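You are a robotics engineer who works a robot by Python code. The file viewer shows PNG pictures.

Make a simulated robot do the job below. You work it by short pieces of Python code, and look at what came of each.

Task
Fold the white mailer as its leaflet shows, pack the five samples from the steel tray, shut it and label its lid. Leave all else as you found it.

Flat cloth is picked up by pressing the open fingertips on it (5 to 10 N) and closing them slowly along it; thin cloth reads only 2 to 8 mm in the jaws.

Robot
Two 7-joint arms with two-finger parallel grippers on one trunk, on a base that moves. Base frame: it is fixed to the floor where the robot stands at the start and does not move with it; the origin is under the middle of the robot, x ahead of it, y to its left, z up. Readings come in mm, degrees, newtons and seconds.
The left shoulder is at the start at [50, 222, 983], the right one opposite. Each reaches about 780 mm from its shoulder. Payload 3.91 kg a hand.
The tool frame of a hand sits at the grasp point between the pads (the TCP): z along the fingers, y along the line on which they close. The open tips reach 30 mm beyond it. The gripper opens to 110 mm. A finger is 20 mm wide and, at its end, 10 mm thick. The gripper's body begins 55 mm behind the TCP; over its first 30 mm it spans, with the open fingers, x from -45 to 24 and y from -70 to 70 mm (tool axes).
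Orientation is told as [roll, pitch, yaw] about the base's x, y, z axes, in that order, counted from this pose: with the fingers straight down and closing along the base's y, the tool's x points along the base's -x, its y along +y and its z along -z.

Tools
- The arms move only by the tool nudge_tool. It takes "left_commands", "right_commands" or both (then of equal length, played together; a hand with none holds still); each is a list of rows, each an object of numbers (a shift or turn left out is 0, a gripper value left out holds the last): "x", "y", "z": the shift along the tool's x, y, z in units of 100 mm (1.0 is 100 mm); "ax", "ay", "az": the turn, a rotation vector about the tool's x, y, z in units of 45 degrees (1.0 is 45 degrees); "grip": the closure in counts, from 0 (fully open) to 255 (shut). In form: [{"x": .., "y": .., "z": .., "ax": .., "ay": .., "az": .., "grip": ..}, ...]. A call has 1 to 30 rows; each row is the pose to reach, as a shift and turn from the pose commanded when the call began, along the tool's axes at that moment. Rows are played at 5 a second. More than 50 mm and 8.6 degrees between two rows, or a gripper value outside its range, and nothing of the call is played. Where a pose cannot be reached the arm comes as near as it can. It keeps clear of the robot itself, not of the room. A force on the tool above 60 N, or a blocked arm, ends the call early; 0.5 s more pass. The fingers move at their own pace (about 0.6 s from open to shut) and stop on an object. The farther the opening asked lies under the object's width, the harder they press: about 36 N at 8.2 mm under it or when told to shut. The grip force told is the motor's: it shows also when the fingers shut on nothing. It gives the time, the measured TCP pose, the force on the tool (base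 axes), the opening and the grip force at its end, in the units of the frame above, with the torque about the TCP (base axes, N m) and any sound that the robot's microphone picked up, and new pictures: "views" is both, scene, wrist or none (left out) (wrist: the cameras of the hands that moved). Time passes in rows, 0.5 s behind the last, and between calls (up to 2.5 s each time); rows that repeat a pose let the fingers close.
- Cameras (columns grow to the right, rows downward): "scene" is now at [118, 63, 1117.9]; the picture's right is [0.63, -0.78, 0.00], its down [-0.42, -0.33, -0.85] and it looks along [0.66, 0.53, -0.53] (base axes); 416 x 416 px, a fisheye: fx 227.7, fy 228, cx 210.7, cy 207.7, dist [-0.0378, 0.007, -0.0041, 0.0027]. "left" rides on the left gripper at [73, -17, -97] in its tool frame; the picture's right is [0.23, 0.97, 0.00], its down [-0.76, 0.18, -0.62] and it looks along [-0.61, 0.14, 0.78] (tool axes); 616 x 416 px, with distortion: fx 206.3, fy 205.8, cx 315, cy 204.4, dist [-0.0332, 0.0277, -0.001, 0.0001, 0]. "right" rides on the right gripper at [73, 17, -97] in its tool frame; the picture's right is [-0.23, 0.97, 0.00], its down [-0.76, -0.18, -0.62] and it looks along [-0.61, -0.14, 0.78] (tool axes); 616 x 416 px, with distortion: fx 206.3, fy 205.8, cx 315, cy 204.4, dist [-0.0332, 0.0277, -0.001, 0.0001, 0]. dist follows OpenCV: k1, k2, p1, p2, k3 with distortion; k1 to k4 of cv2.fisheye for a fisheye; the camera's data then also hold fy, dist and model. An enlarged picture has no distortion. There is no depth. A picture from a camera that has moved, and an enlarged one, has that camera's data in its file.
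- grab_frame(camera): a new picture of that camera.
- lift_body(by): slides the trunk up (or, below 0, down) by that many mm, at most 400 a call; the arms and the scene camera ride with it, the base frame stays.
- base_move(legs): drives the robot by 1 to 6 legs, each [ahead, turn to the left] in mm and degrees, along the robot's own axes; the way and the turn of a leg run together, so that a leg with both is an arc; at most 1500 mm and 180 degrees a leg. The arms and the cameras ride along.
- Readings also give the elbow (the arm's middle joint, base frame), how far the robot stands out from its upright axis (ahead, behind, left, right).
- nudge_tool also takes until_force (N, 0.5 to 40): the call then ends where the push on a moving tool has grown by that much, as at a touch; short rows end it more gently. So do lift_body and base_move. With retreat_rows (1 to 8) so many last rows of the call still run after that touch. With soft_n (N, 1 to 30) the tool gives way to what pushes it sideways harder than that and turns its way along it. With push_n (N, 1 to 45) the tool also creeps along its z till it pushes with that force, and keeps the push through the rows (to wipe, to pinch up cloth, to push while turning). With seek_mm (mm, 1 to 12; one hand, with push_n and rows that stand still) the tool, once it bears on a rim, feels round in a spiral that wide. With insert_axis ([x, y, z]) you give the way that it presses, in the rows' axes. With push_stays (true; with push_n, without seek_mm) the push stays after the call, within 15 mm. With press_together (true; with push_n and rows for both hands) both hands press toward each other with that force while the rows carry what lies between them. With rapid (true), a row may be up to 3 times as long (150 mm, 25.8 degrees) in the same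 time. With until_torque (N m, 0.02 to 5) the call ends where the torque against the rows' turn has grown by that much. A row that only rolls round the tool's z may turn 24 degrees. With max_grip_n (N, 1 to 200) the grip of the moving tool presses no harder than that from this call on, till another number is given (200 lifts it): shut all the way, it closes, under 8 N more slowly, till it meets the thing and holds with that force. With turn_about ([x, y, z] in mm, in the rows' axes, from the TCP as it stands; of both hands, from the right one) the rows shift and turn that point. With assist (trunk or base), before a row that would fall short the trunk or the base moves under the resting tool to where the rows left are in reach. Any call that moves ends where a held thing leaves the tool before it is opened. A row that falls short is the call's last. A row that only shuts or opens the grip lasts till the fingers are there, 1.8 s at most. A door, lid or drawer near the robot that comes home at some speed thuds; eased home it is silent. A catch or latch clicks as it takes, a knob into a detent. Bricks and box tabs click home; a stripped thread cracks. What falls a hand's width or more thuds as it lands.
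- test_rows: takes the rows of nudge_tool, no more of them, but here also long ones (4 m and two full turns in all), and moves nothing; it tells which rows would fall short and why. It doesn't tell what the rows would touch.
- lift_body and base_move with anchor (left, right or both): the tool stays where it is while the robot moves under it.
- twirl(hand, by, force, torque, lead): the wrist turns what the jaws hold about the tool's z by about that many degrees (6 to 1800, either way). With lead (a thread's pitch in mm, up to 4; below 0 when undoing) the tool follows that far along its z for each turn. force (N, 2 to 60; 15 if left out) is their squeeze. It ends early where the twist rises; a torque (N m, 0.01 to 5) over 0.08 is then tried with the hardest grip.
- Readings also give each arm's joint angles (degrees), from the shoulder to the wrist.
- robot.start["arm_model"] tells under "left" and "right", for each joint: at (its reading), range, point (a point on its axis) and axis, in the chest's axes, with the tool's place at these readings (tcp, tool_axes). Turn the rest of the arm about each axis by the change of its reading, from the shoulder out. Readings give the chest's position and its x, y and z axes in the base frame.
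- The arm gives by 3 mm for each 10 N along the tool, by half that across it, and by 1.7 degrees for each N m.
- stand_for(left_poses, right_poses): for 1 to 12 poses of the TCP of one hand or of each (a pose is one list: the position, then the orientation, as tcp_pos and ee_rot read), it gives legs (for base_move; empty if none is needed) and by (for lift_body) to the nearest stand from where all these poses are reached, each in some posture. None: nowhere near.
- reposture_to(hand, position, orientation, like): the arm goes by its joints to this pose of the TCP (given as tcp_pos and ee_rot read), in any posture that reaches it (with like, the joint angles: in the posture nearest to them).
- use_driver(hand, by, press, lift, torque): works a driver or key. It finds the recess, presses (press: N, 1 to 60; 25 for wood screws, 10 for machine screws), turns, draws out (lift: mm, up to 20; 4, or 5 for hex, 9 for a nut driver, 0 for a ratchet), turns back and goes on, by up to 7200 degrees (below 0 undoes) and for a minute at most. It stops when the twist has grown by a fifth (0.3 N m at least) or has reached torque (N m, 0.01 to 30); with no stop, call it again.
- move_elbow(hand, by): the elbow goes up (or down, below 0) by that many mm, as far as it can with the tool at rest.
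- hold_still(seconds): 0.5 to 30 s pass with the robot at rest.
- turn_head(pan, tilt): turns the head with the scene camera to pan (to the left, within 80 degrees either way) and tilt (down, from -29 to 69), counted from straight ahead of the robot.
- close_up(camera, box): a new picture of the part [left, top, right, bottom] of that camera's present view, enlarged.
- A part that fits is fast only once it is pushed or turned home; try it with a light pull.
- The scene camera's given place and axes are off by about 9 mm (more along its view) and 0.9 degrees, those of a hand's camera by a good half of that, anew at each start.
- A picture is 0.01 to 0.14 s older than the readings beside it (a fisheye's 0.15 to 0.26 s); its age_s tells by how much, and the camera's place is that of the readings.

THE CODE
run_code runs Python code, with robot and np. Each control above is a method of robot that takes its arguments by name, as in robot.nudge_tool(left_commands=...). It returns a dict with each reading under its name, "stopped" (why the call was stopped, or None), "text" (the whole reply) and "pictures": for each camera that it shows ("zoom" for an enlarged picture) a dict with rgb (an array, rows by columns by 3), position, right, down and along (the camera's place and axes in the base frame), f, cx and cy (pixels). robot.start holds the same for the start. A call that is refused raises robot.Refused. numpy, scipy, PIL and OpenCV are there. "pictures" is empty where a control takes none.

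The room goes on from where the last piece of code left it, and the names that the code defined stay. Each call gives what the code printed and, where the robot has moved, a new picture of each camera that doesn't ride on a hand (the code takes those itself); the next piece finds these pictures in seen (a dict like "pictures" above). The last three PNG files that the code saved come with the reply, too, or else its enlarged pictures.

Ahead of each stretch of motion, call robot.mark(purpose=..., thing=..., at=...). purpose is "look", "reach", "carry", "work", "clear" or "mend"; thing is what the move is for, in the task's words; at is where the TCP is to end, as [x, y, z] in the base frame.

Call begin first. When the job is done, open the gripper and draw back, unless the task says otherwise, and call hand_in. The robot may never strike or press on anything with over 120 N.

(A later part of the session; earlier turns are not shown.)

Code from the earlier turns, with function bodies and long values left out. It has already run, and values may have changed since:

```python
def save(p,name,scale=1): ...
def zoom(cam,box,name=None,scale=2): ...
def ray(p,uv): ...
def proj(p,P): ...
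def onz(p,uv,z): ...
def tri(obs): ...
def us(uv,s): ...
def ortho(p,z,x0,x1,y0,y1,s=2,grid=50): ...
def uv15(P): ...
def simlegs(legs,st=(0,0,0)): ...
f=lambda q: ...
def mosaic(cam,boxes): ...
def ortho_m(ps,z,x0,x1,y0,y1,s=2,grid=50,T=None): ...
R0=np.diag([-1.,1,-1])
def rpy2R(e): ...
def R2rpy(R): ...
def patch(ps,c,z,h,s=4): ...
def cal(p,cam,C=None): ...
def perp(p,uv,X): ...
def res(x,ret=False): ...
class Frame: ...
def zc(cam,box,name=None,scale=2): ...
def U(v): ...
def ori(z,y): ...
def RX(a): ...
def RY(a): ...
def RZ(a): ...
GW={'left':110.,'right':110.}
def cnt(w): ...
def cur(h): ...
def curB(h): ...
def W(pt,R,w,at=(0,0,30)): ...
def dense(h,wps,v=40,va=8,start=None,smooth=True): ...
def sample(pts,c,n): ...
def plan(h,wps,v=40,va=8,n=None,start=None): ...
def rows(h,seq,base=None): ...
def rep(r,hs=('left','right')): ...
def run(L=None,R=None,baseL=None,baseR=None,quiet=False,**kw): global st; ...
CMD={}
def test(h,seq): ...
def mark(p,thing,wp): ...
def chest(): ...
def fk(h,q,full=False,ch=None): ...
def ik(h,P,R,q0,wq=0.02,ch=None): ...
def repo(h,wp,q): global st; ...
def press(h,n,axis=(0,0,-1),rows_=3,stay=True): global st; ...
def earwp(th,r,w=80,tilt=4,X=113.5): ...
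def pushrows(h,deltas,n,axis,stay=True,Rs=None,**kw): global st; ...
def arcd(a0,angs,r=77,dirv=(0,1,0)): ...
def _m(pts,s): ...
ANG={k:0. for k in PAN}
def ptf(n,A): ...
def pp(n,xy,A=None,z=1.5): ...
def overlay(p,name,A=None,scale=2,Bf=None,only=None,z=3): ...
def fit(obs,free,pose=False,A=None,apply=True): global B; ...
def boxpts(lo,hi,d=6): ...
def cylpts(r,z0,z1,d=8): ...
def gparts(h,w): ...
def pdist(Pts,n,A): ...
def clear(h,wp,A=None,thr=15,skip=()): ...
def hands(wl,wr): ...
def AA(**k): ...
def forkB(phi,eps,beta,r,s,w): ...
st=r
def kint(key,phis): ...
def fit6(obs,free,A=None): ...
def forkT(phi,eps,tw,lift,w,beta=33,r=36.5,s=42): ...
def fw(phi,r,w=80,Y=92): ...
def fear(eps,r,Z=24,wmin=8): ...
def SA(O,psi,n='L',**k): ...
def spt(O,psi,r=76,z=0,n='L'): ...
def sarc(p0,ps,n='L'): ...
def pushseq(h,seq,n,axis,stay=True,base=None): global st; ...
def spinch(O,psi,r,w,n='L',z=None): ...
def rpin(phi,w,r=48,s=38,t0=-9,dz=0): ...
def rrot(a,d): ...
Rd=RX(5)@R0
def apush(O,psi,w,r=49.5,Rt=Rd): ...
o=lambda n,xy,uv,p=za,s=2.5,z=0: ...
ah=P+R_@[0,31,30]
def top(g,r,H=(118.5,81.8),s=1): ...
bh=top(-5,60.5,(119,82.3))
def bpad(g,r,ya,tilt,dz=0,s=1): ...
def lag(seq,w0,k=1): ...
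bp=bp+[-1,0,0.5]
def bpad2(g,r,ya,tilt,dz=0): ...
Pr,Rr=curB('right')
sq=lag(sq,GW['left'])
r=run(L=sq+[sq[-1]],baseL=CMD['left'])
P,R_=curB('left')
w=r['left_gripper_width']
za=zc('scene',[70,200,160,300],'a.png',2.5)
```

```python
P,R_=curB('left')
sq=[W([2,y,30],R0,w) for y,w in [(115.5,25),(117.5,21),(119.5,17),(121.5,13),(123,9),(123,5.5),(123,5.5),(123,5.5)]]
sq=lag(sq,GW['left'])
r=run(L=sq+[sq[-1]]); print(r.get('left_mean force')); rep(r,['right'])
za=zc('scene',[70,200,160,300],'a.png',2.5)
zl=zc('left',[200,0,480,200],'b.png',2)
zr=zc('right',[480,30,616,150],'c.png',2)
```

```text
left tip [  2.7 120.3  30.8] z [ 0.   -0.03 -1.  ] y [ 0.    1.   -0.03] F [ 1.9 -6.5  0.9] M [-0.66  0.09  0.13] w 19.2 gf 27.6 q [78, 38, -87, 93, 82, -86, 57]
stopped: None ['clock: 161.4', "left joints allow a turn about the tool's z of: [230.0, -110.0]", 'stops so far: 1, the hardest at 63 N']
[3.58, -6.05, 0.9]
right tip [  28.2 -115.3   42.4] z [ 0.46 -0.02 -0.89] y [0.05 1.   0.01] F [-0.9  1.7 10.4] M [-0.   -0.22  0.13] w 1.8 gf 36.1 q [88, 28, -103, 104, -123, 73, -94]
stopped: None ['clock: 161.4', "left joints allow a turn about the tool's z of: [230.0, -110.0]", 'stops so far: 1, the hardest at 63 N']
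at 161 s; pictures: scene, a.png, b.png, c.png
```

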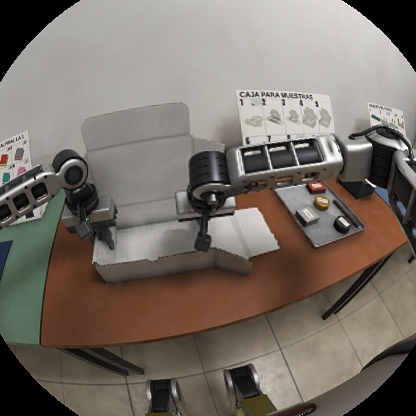

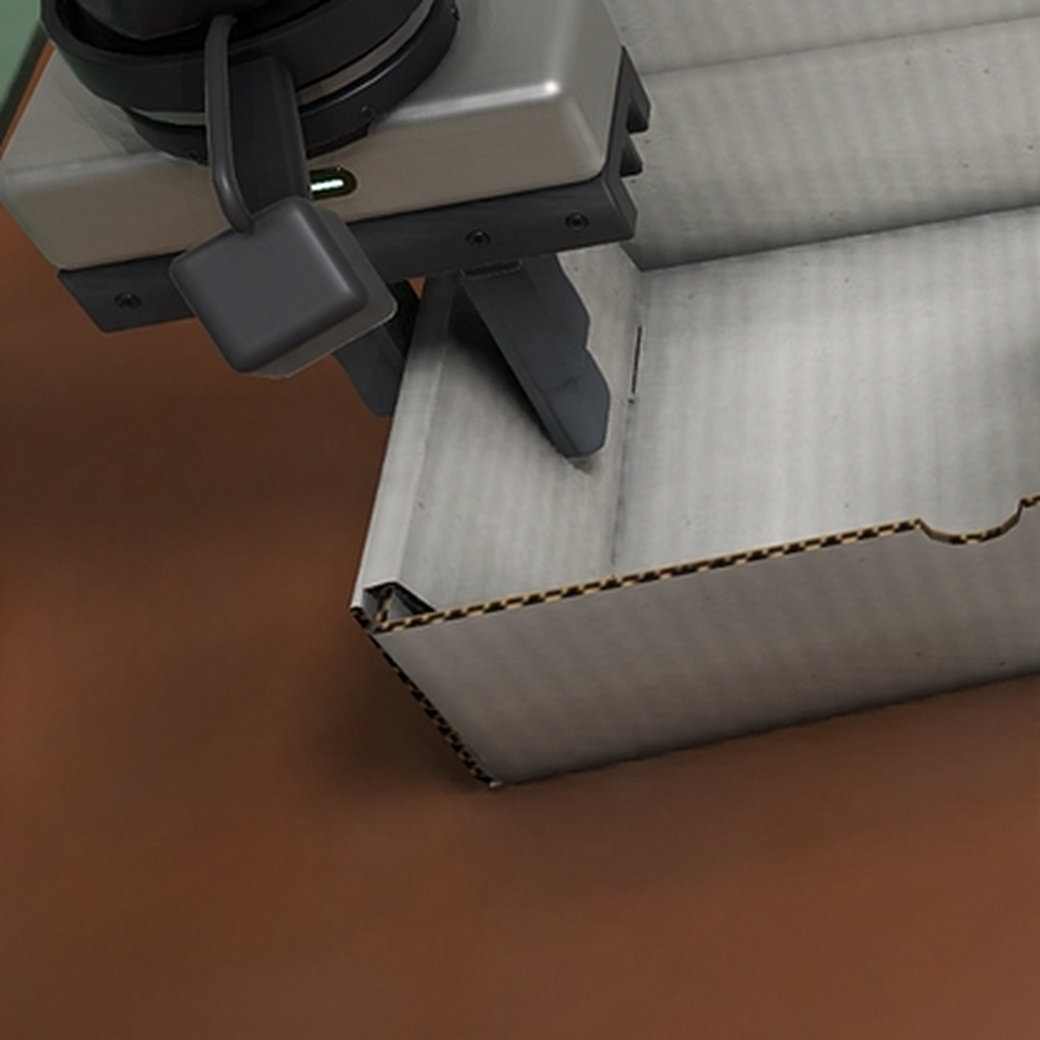

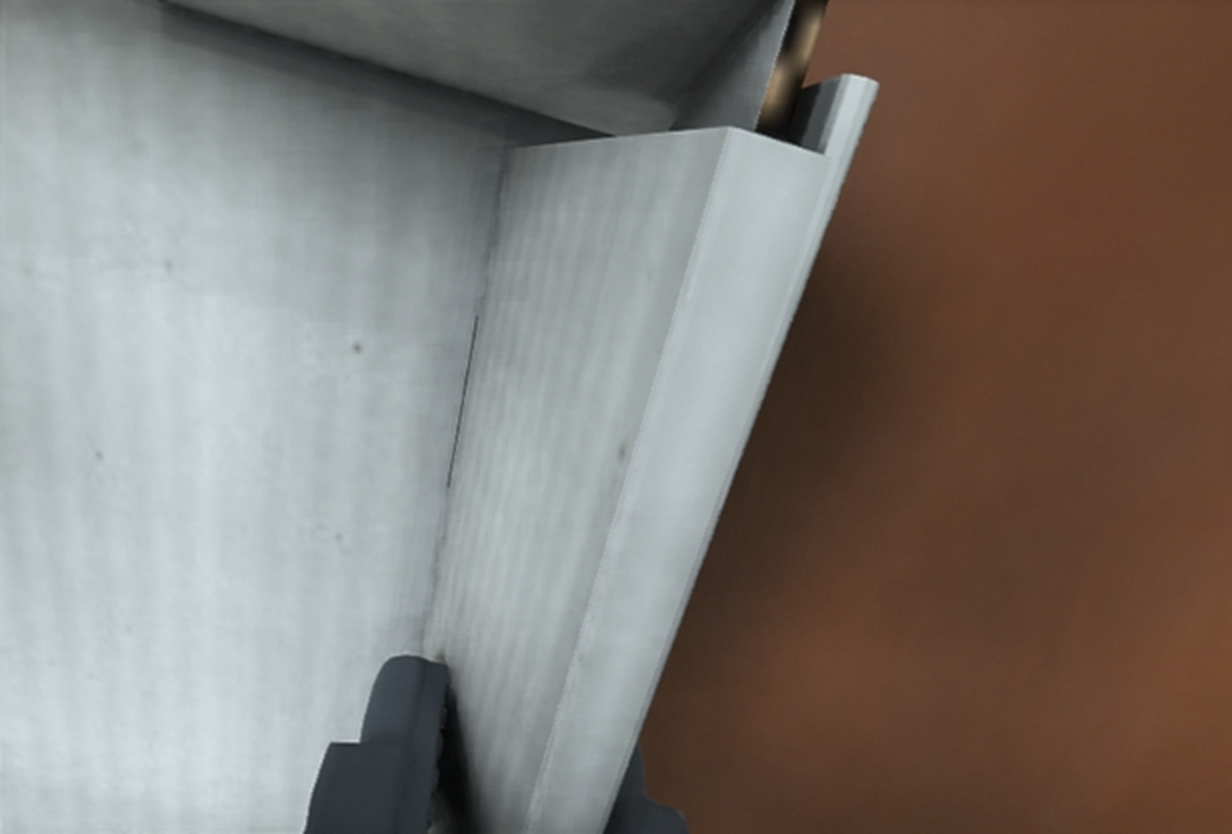

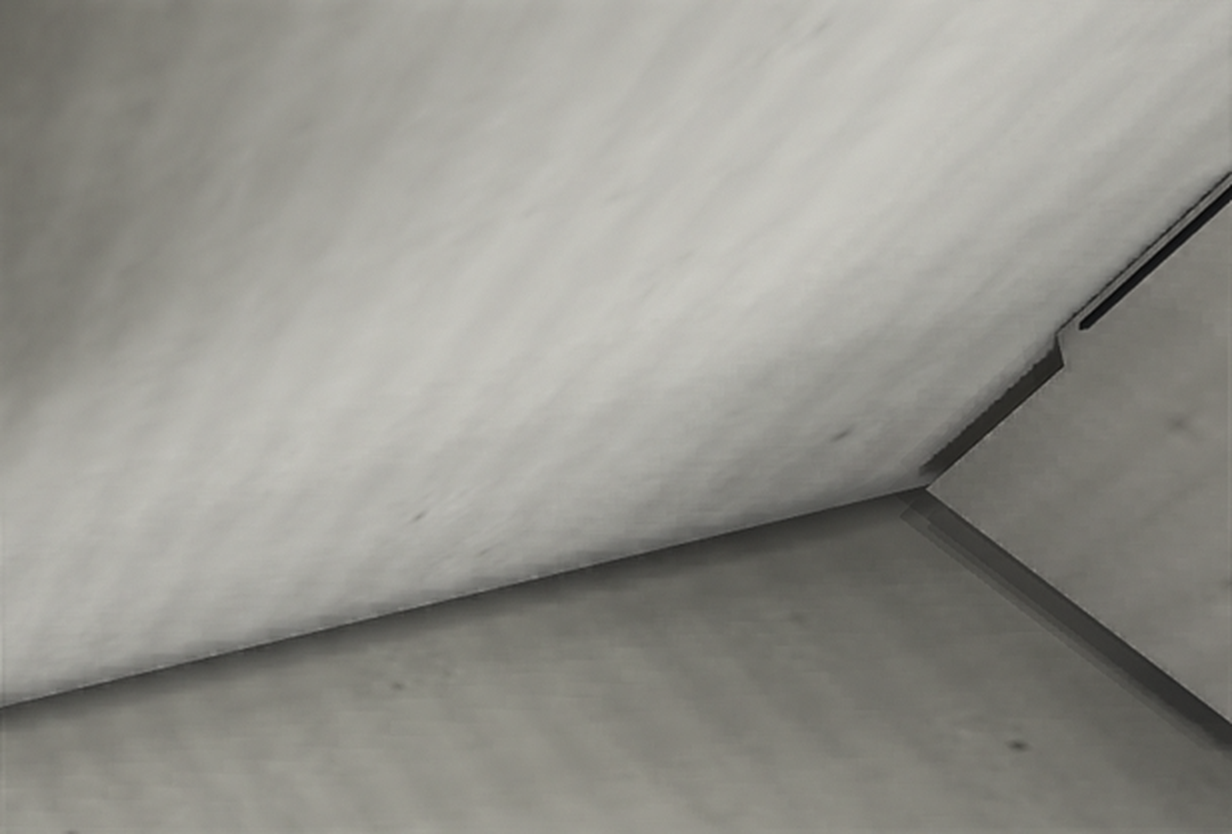

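```python
Pc,Rc=CMD['left']; tip=Pc+30*Rc[:,2]
sq=[W(tip+[0,dy,dz],RX(-a)@Rc,5.5) for a,dy,dz in [(2,0,.2),(4,0.3,.4),(6,0.6,.6),(8,1,.8),(8,1,.8),(8,1,.8)]]
r=run(L=sq,baseL=CMD['left']); print(r.get('left_mean force')); rep(r,['right'])
za=zc('scene',[70,200,160,300],'a.png',2.5)
zr=zc('right',[480,30,616,150],'c.png',2)
```

```text
left tip [  1.9 123.8  30.9] z [ 0.01 -0.1  -0.99] y [-0.    0.99 -0.1 ] F [ 1.1 -7.8  1.9] M [1.28 0.03 0.18] w 12.9 gf 27.9 q [77, 41, -85, 94, 83, -83, 54]
stopped: None ['clock: 162.7', "left joints allow a turn about the tool's z of: [220.0, -120.0]", 'stops so far: 1, the hardest at 63 N']
[2.84, -6.82, 0.76]
right tip [  27.9 -114.8   42.4] z [ 0.46 -0.02 -0.89] y [0.04 1.   0.01] F [-1.9  3.  10.7] M [-0.07 -0.28  0.2 ] w 1.8 gf 36.2 q [88, 28, -103, 104, -123, 73, -94]
stopped: None ['clock: 162.7', "left joints allow a turn about the tool's z of: [220.0, -120.0]", 'stops so far: 1, the hardest at 63 N']
at 163 s; pictures: scene, a.png, c.png
```

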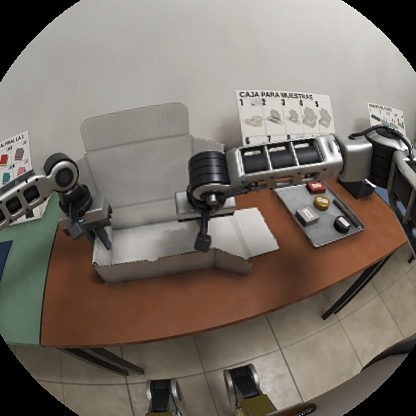

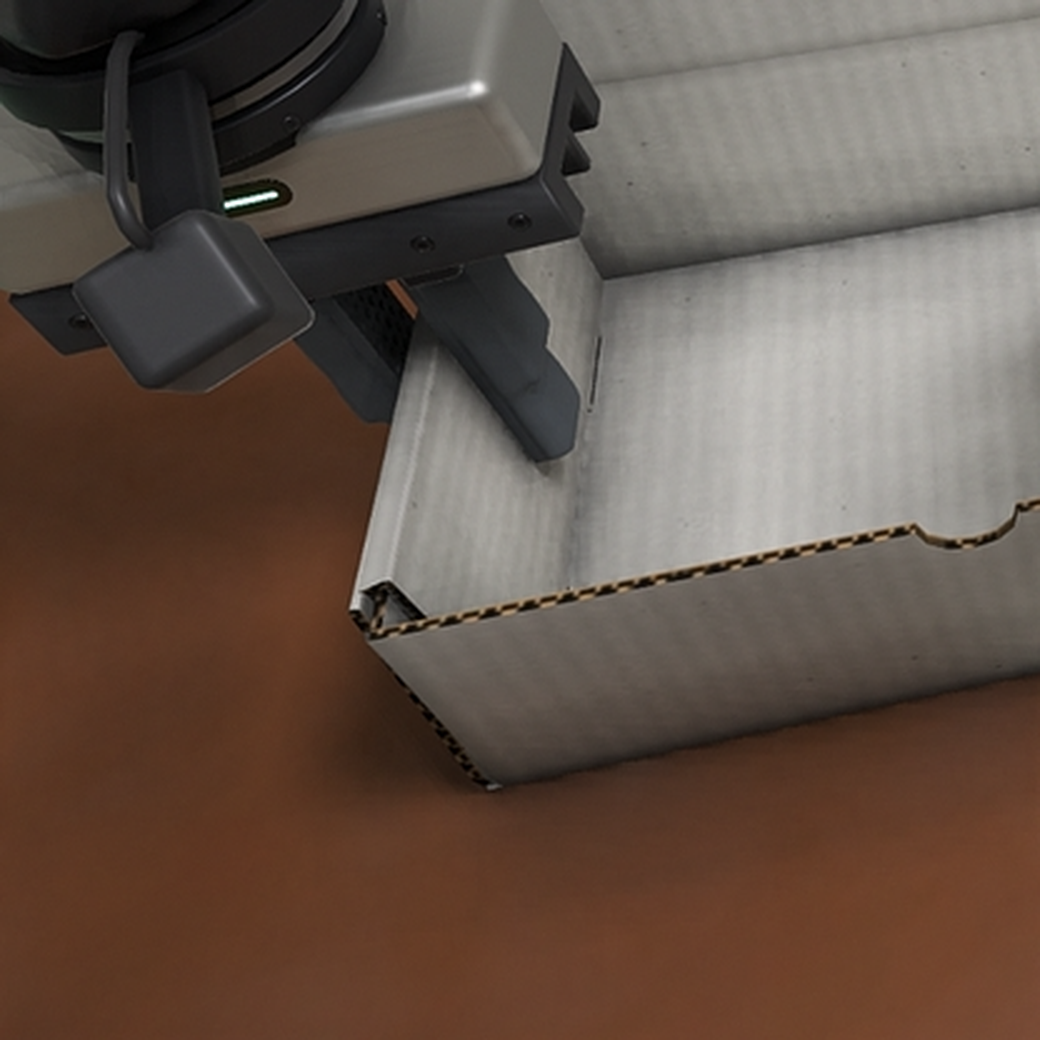

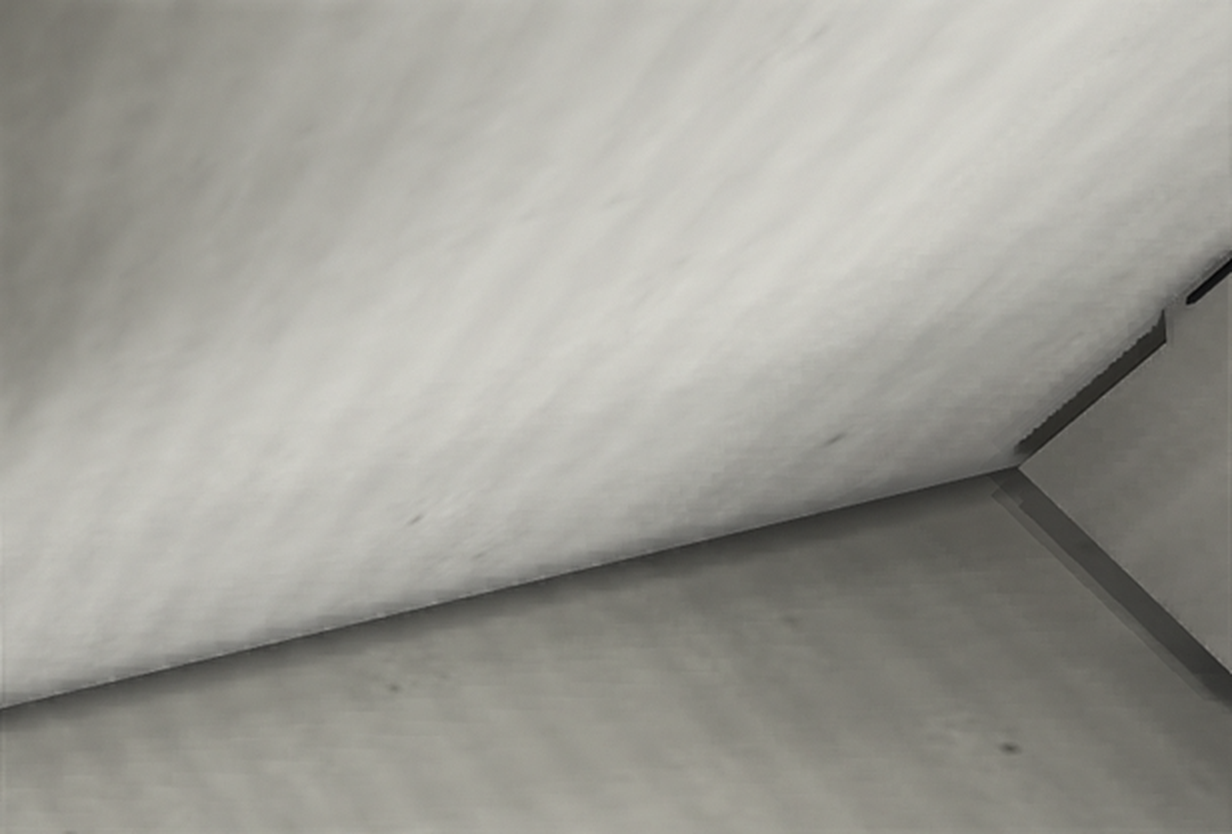

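```python
sq=[W(tip+[0,dy,dz],RX(-a)@Rc,w) for a,dy,dz,w in [(6,0.8,.8,2),(4,0.6,.8,0),(2,0.4,.8,0),(1,0.4,.8,0),(1,0.4,.8,0),(1,0.4,.8,0)]]
r=run(L=sq,baseL=CMD['left']); print(r.get('left_mean force')); rep(r,['right'])
za=zc('scene',[70,200,160,300],'a.png',2.5)
zr=zc('right',[480,30,616,150],'c.png',2)
zs=zc('scene',[95,222,130,262],'b.png',2)
```

```text
left tip [  2.1 124.4  31.6] z [ 0.   -0.03 -1.  ] y [-0.    1.   -0.03] F [ 1.4 -0.2  1.7] M [-0.22  0.01  0.15] w 11.8 gf 22.6 q [78, 39, -86, 94, 81, -86, 56]
stopped: None ['clock: 164.0', "left joints allow a turn about the tool's z of: [230.0, -110.0]", 'stops so far: 1, the hardest at 63 N']
[1.46, 0.32, 1.96]
right tip [  28.9 -115.    42.2] z [ 0.46 -0.02 -0.89] y [0.05 1.   0.  ] F [-2.   2.4 10.3] M [-0.07 -0.29  0.14] w 1.8 gf 36.0 q [88, 28, -103, 104, -123, 73, -94]
stopped: None ['clock: 164.0', "left joints allow a turn about the tool's z of: [230.0, -110.0]", 'stops so far: 1, the hardest at 63 N']
at 164 s; pictures: scene, a.png, c.png, b.png
```

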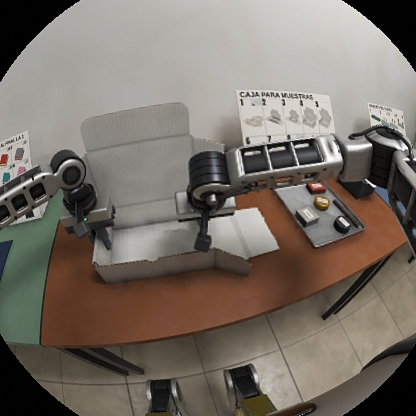

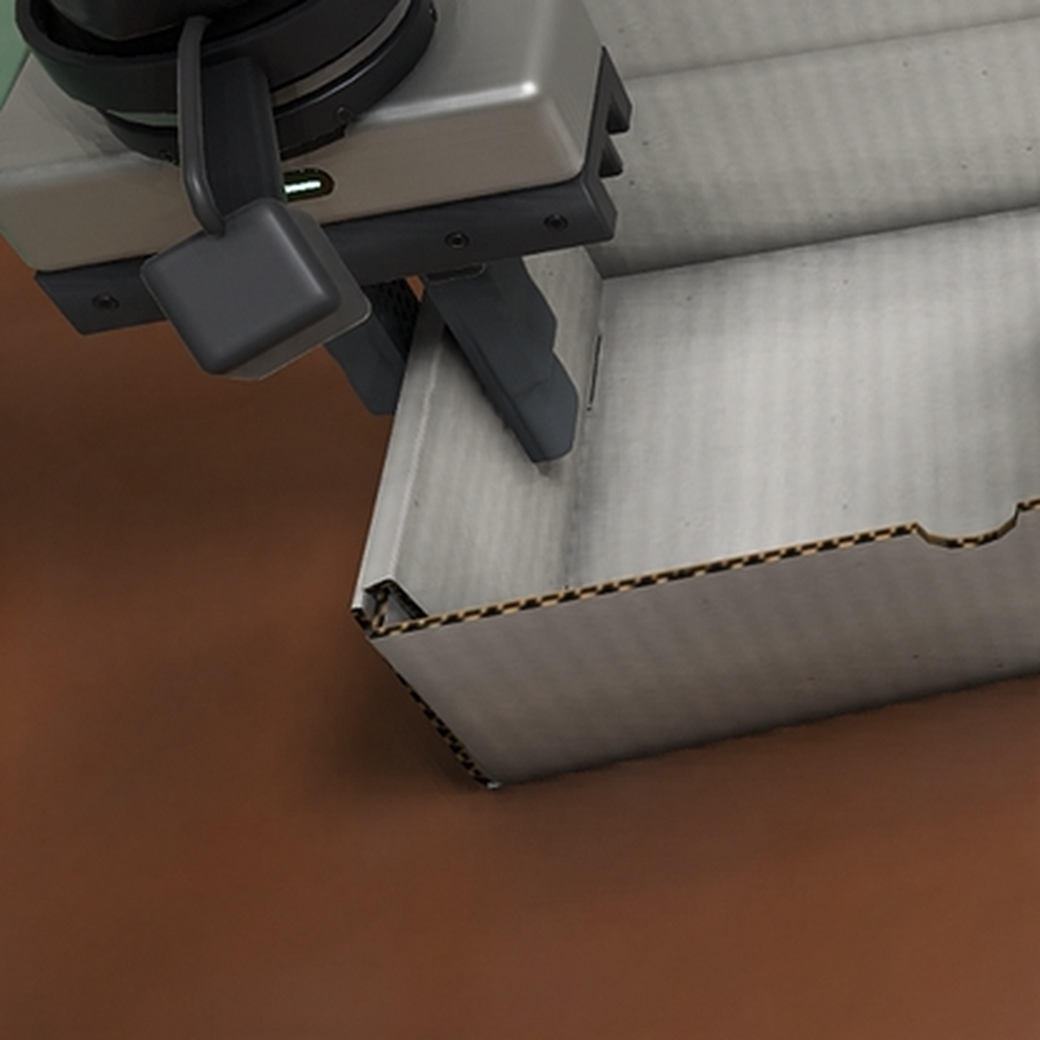

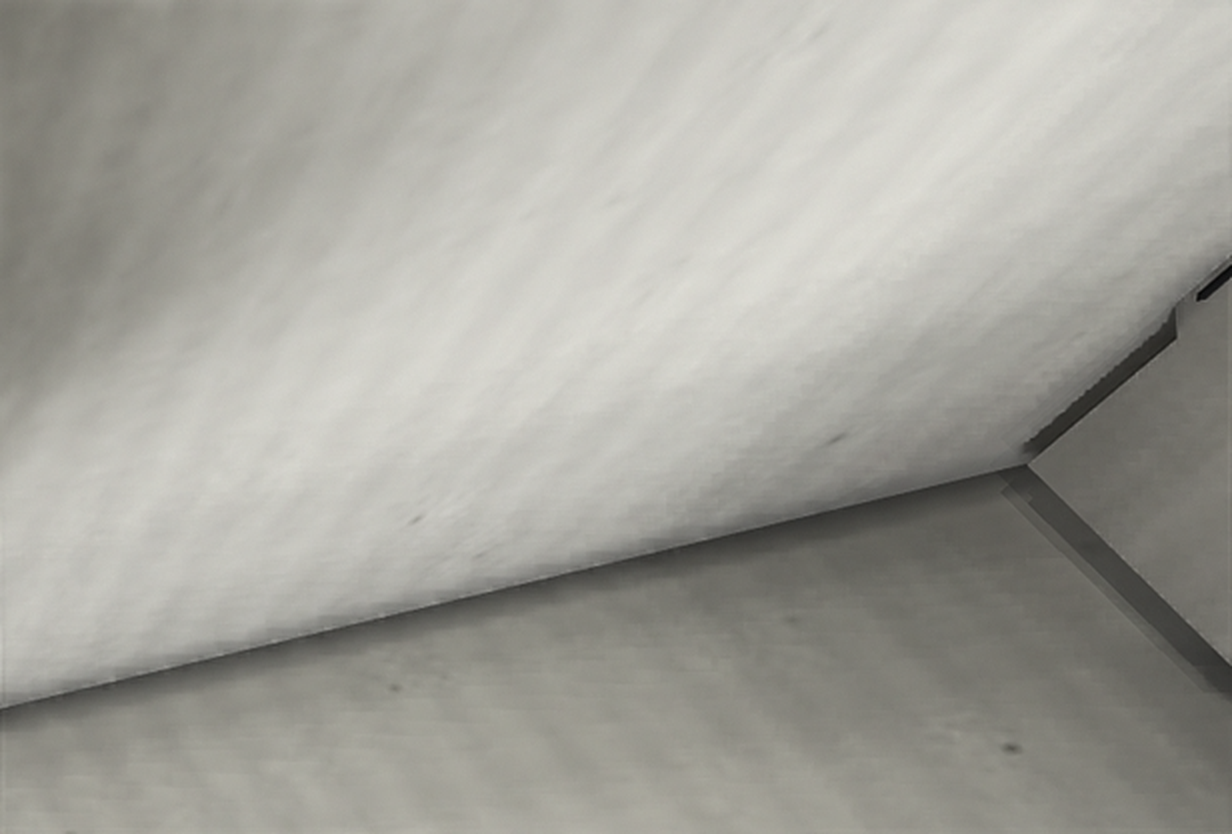

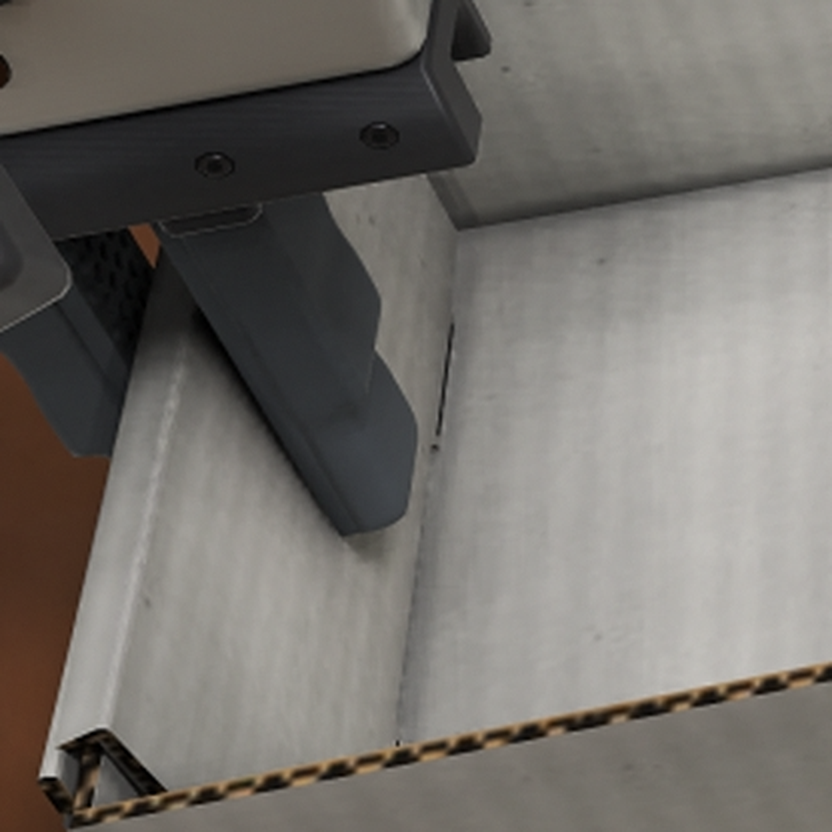

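```python
Pc,Rc=CMD['left']; tip=Pc+30*Rc[:,2]; print(tip,Rc[:,2])
sq=[W(tip+[0,dy,dz],RX(a)@Rc,w) for a,dy,dz,w in [(0,0,0,15.5),(0,0,0,15.5),(1,0,-7,15.5),(2,0,-15,15.5),(2.5,0.5,-21.5,15.5),(2.5,0.5,-21.5,15.5),(2.5,0.5,-21.5,15.5),(2.5,1,-21.5,0),(2.5,1,-21.5,0),(1.5,1,-21.5,0),(0.5,1,-21.5,0),(-0.5,1,-21.5,0),(-0.5,1,-21.5,0),(-0.5,1,-21.5,0)]]
r=run(L=sq,baseL=CMD['left']); print(r.get('left_mean force')); rep(r,['right'])
zr=zc('right',[500,20,616,130],'c.png',2)
zs=zc('scene',[95,222,130,262],'b.png',2)
```

```text
[  2.  123.4  30.8] [ 0.   -0.02 -1.  ]
left tip [  2.2 124.4   9.5] z [ 0.01 -0.   -1.  ] y [-0.  1. -0.] F [ 1.3 -3.6  2. ] M [ 0.66 -0.11  0.29] w 8.7 gf 36.3 q [76, 37, -87, 92, 79, -85, 57]
stopped: None ['clock: 167.4', "left joints allow a turn about the tool's z of: [220.0, -120.0]", 'stops so far: 1, the hardest at 63 N']
[1.78, -2.48, 2.04]
right tip [  29.7 -117.6   42.2] z [ 0.46 -0.02 -0.89] y [0.05 1.   0.  ] F [ 0.   0.2 10.4] M [-0.03 -0.25  0.05] w 1.8 gf 35.9 q [88, 28, -103, 104, -123, 73, -94]
stopped: None ['clock: 167.4', "left joints allow a turn about the tool's z of: [220.0, -120.0]", 'stops so far: 1, the hardest at 63 N']
at 167 s; pictures: scene, c.png, b.png
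```

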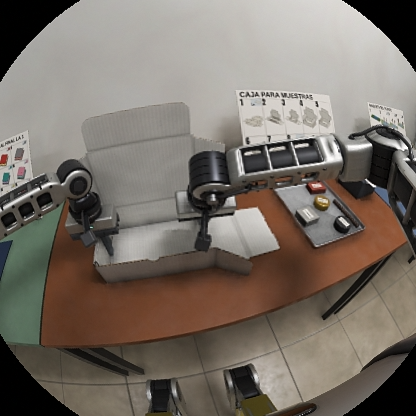

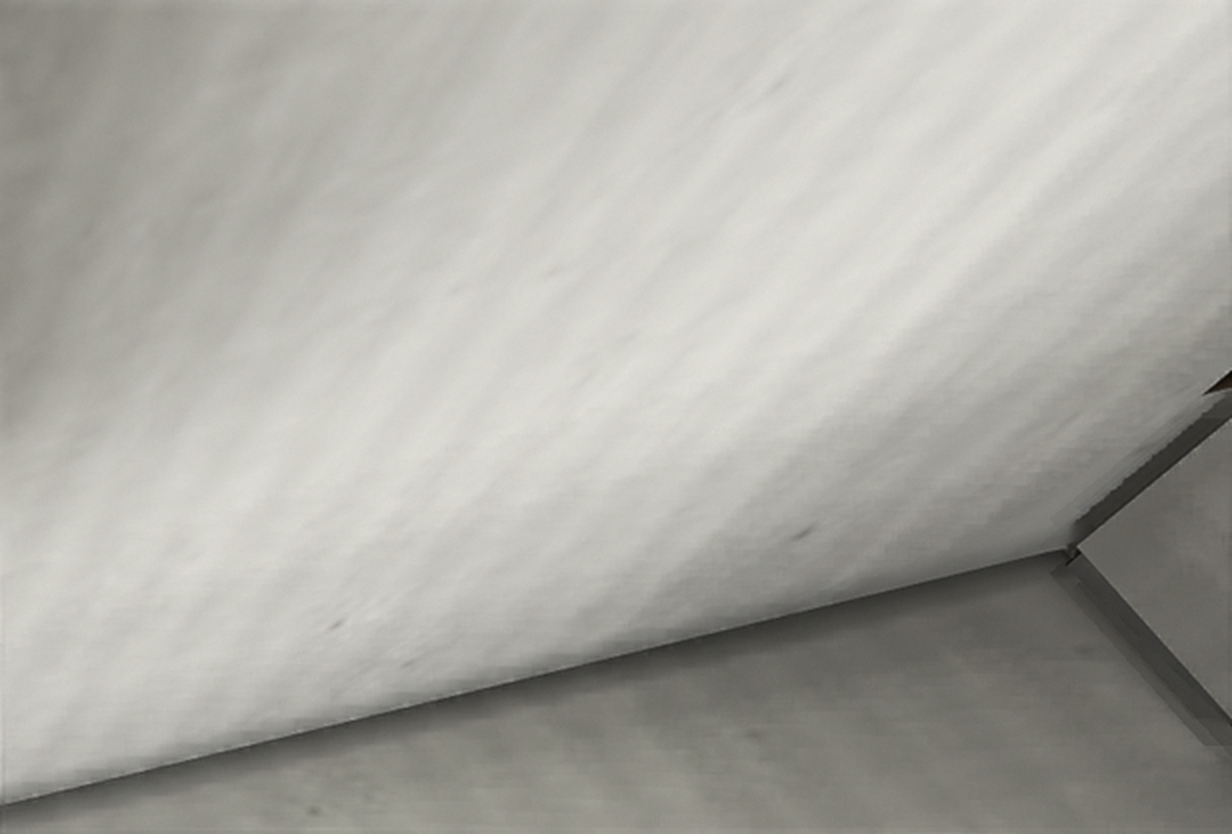

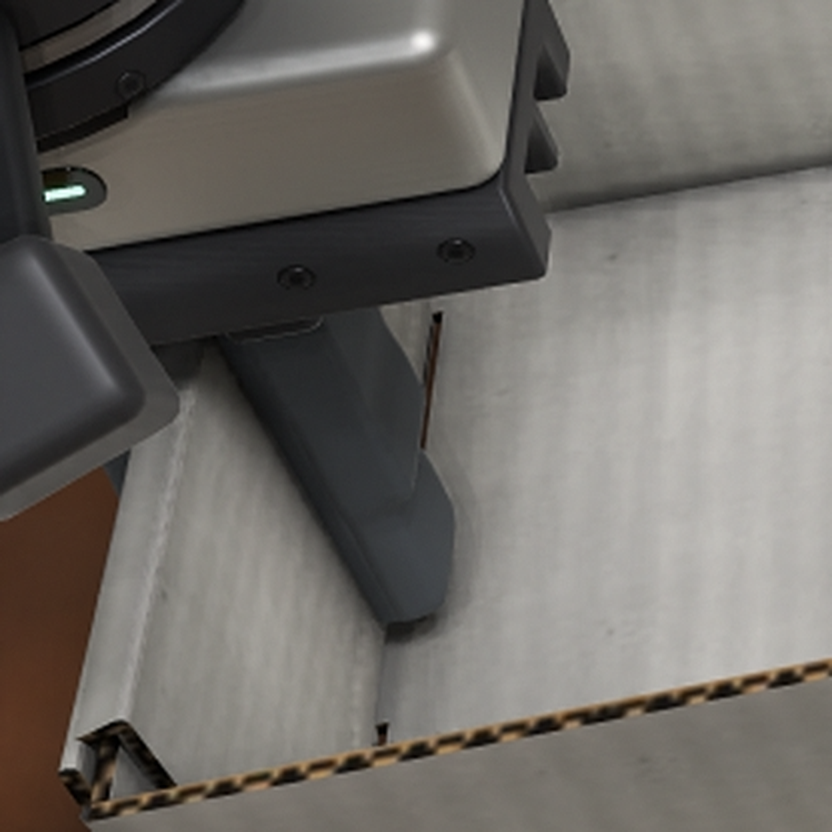

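```python
import inspect
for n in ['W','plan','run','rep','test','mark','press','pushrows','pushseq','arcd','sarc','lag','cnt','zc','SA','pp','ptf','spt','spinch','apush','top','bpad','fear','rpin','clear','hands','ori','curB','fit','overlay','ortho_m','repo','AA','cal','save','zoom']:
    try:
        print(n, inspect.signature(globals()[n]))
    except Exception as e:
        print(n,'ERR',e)
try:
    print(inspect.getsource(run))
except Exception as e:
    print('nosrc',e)
print(st.keys())
print(curB('left'),curB('right'))
print(ANG)
```

```text
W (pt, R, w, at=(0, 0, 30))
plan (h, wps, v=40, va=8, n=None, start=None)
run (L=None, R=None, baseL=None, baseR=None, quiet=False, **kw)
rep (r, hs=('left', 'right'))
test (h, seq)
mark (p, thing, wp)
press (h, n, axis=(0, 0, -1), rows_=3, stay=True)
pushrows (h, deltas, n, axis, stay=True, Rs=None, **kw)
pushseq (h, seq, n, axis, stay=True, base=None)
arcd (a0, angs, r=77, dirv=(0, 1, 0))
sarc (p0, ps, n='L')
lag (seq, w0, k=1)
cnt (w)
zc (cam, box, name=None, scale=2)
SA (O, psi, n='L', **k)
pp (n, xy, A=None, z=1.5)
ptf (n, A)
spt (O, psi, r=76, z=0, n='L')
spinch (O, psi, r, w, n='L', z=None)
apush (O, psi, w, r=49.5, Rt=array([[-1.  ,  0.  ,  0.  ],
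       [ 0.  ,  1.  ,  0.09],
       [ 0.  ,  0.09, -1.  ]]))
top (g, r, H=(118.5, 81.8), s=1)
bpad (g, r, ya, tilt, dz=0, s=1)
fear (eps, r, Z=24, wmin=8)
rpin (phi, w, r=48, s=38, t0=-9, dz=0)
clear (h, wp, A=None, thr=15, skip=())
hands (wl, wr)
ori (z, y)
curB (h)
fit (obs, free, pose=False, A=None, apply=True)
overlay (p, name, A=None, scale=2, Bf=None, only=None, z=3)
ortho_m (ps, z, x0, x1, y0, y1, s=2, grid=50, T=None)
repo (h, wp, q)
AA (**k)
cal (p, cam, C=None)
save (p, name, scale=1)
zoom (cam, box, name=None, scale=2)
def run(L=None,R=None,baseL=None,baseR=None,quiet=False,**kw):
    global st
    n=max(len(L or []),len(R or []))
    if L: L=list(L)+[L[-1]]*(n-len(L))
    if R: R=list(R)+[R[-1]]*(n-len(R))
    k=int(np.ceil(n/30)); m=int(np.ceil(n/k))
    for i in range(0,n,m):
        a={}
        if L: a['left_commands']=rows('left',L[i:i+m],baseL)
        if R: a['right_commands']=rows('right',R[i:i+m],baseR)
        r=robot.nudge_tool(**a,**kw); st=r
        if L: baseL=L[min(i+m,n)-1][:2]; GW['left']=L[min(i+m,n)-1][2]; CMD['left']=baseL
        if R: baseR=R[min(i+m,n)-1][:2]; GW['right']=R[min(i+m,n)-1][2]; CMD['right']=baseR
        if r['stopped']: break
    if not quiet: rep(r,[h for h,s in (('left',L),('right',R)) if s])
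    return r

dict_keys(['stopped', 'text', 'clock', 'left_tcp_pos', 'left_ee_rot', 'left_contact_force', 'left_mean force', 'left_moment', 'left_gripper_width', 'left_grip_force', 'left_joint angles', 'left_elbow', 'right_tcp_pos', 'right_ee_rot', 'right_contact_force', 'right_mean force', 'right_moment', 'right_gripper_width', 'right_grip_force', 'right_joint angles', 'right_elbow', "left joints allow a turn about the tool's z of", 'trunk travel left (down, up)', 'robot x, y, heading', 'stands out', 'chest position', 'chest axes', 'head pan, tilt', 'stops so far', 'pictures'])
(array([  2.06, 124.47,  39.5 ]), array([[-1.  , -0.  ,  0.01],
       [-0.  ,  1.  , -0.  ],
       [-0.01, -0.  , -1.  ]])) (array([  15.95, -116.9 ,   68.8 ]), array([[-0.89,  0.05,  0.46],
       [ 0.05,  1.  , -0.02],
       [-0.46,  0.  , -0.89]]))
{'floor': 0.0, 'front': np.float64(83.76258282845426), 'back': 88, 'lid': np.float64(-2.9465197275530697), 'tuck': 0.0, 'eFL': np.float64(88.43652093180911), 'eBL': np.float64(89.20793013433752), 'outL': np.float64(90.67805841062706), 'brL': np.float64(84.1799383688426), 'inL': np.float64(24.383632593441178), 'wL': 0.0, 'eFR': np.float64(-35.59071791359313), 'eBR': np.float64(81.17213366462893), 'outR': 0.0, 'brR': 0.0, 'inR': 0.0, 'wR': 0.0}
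at 167 s; pictures: none, as the robot has not moved
```

```python
p=robot.grab_frame(camera='scene')['pictures']['scene']; save(p,'s.png',2)
p=robot.grab_frame(camera='right')['pictures']['right']; save(p,'r.png',2)
p=robot.grab_frame(camera='left')['pictures']['left']; save(p,'l.png',2)
```

```text
at 167 s; pictures: s.png, r.png, l.png
```

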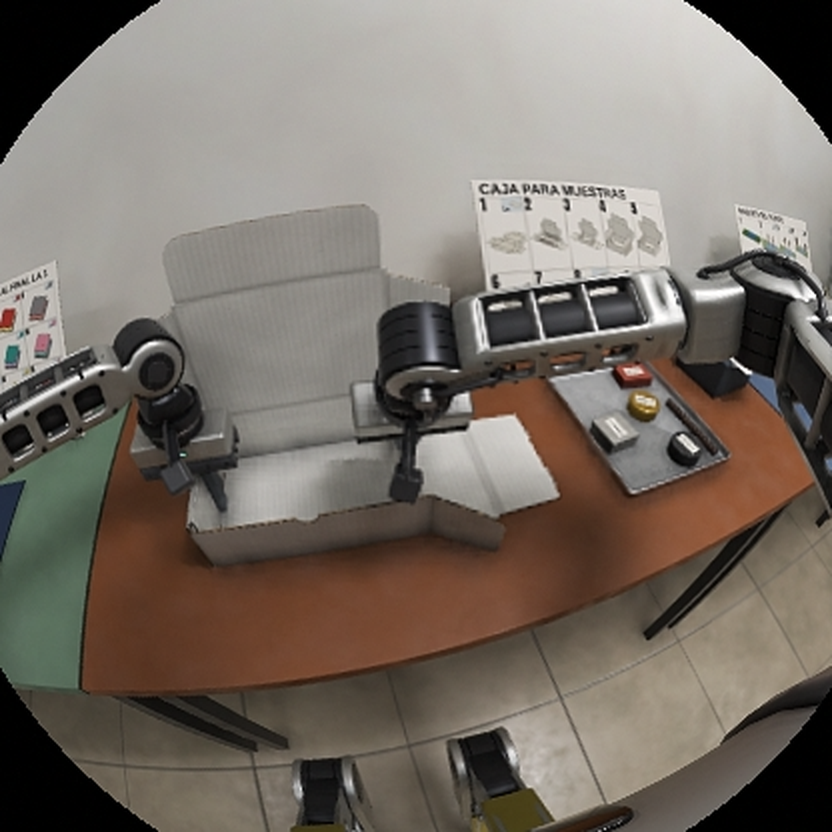

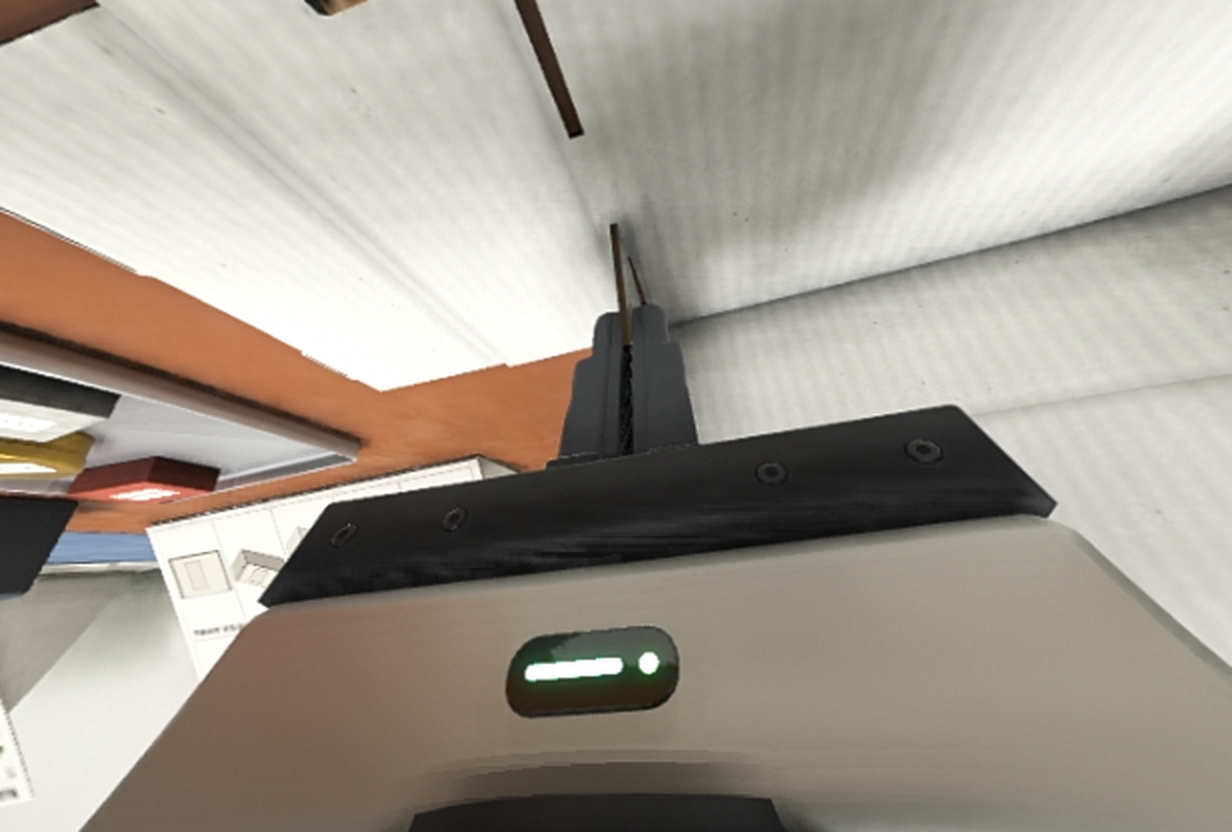

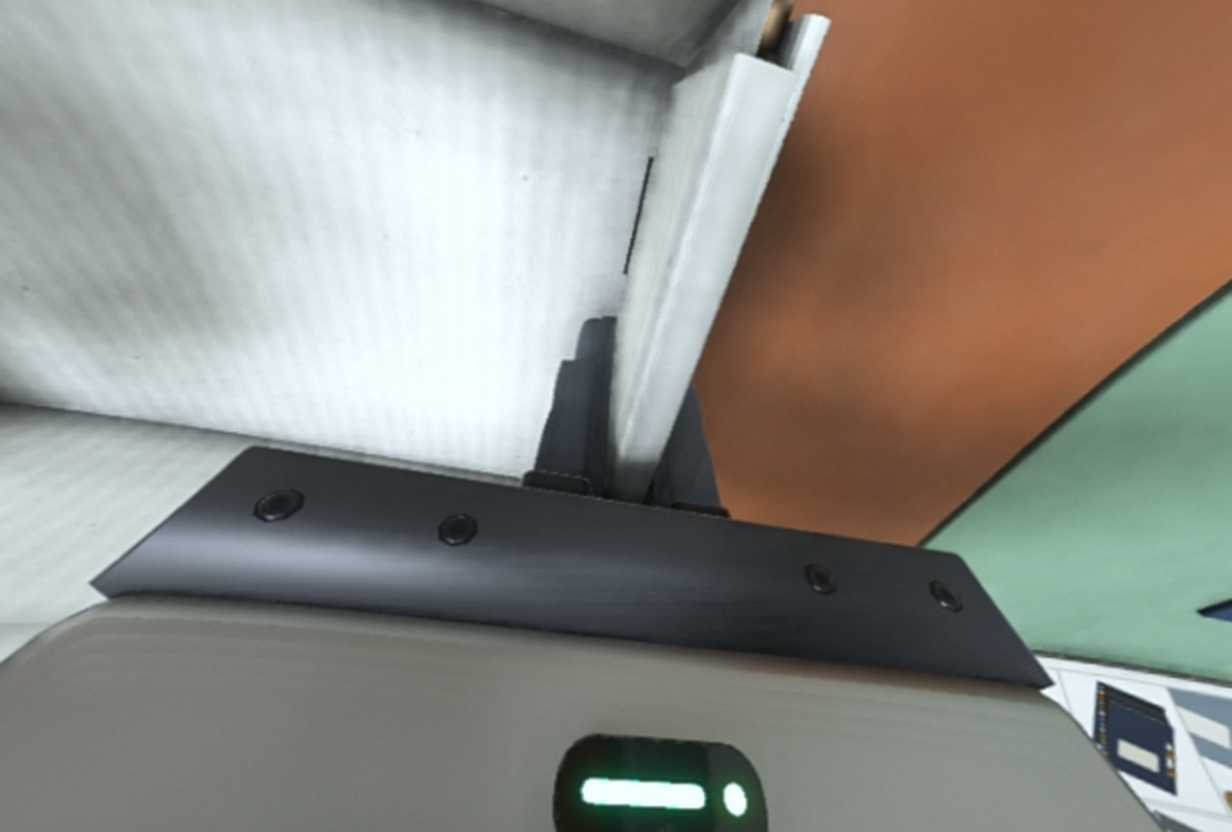

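```python
a=zc('right',[480,30,616,150],'a.png',2)
b=zc('scene',[95,222,130,262],'b.png',2)
c=zc('left',[290,0,430,160],'c.png',2)
print(st['text'])
```

```text
clock: 167.4
left_tcp_pos: [595.2, 660.5, 789.5]
left_ee_rot: [-0.2, -0.3, 14.0]
left_contact_force: [2.1, -3.2, 2.0]
left_mean force: [1.78, -2.48, 2.04]
left_moment: [0.67, 0.05, 0.29]
left_gripper_width: 8.7
left_grip_force: 36.3
left_joint angles: [76.1, 37.3, -87.1, 92.4, 78.7, -84.7, 56.8]
left_elbow: [371.5, 842.8, 1009.0]
right_tcp_pos: [666.9, 429.6, 818.8]
right_ee_rot: [0.1, -27.4, 10.8]
right_contact_force: [0.0, 0.2, 10.4]
right_mean force: [-0.37, -0.07, 10.53]
right_moment: [0.03, -0.25, 0.05]
right_gripper_width: 1.8
right_grip_force: 35.9
right_joint angles: [88.5, 27.9, -103.4, 104.2, -122.9, 72.9, -93.8]
right_elbow: [559.2, 132.3, 1053.9]
left joints allow a turn about the tool's z of: [220.0, -120.0]
trunk travel left (down, up): [-309.0, 174.0]
robot x, y, heading: [172.3, 398.2, 12.3]
stands out: [518.0, 293.0, 450.0, 406.0]
chest position: [168.9, 400.0, 1066.8]
chest axes: [[0.9762, 0.2168, 0.001], [-0.2168, 0.9762, 0.0002], [-0.0009, -0.0004, 1.0]]
head pan, tilt: [-12.0, 41.9]
stops so far: 1, the hardest at 63 N
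at 167 s; pictures: a.png, b.png, c.png
```

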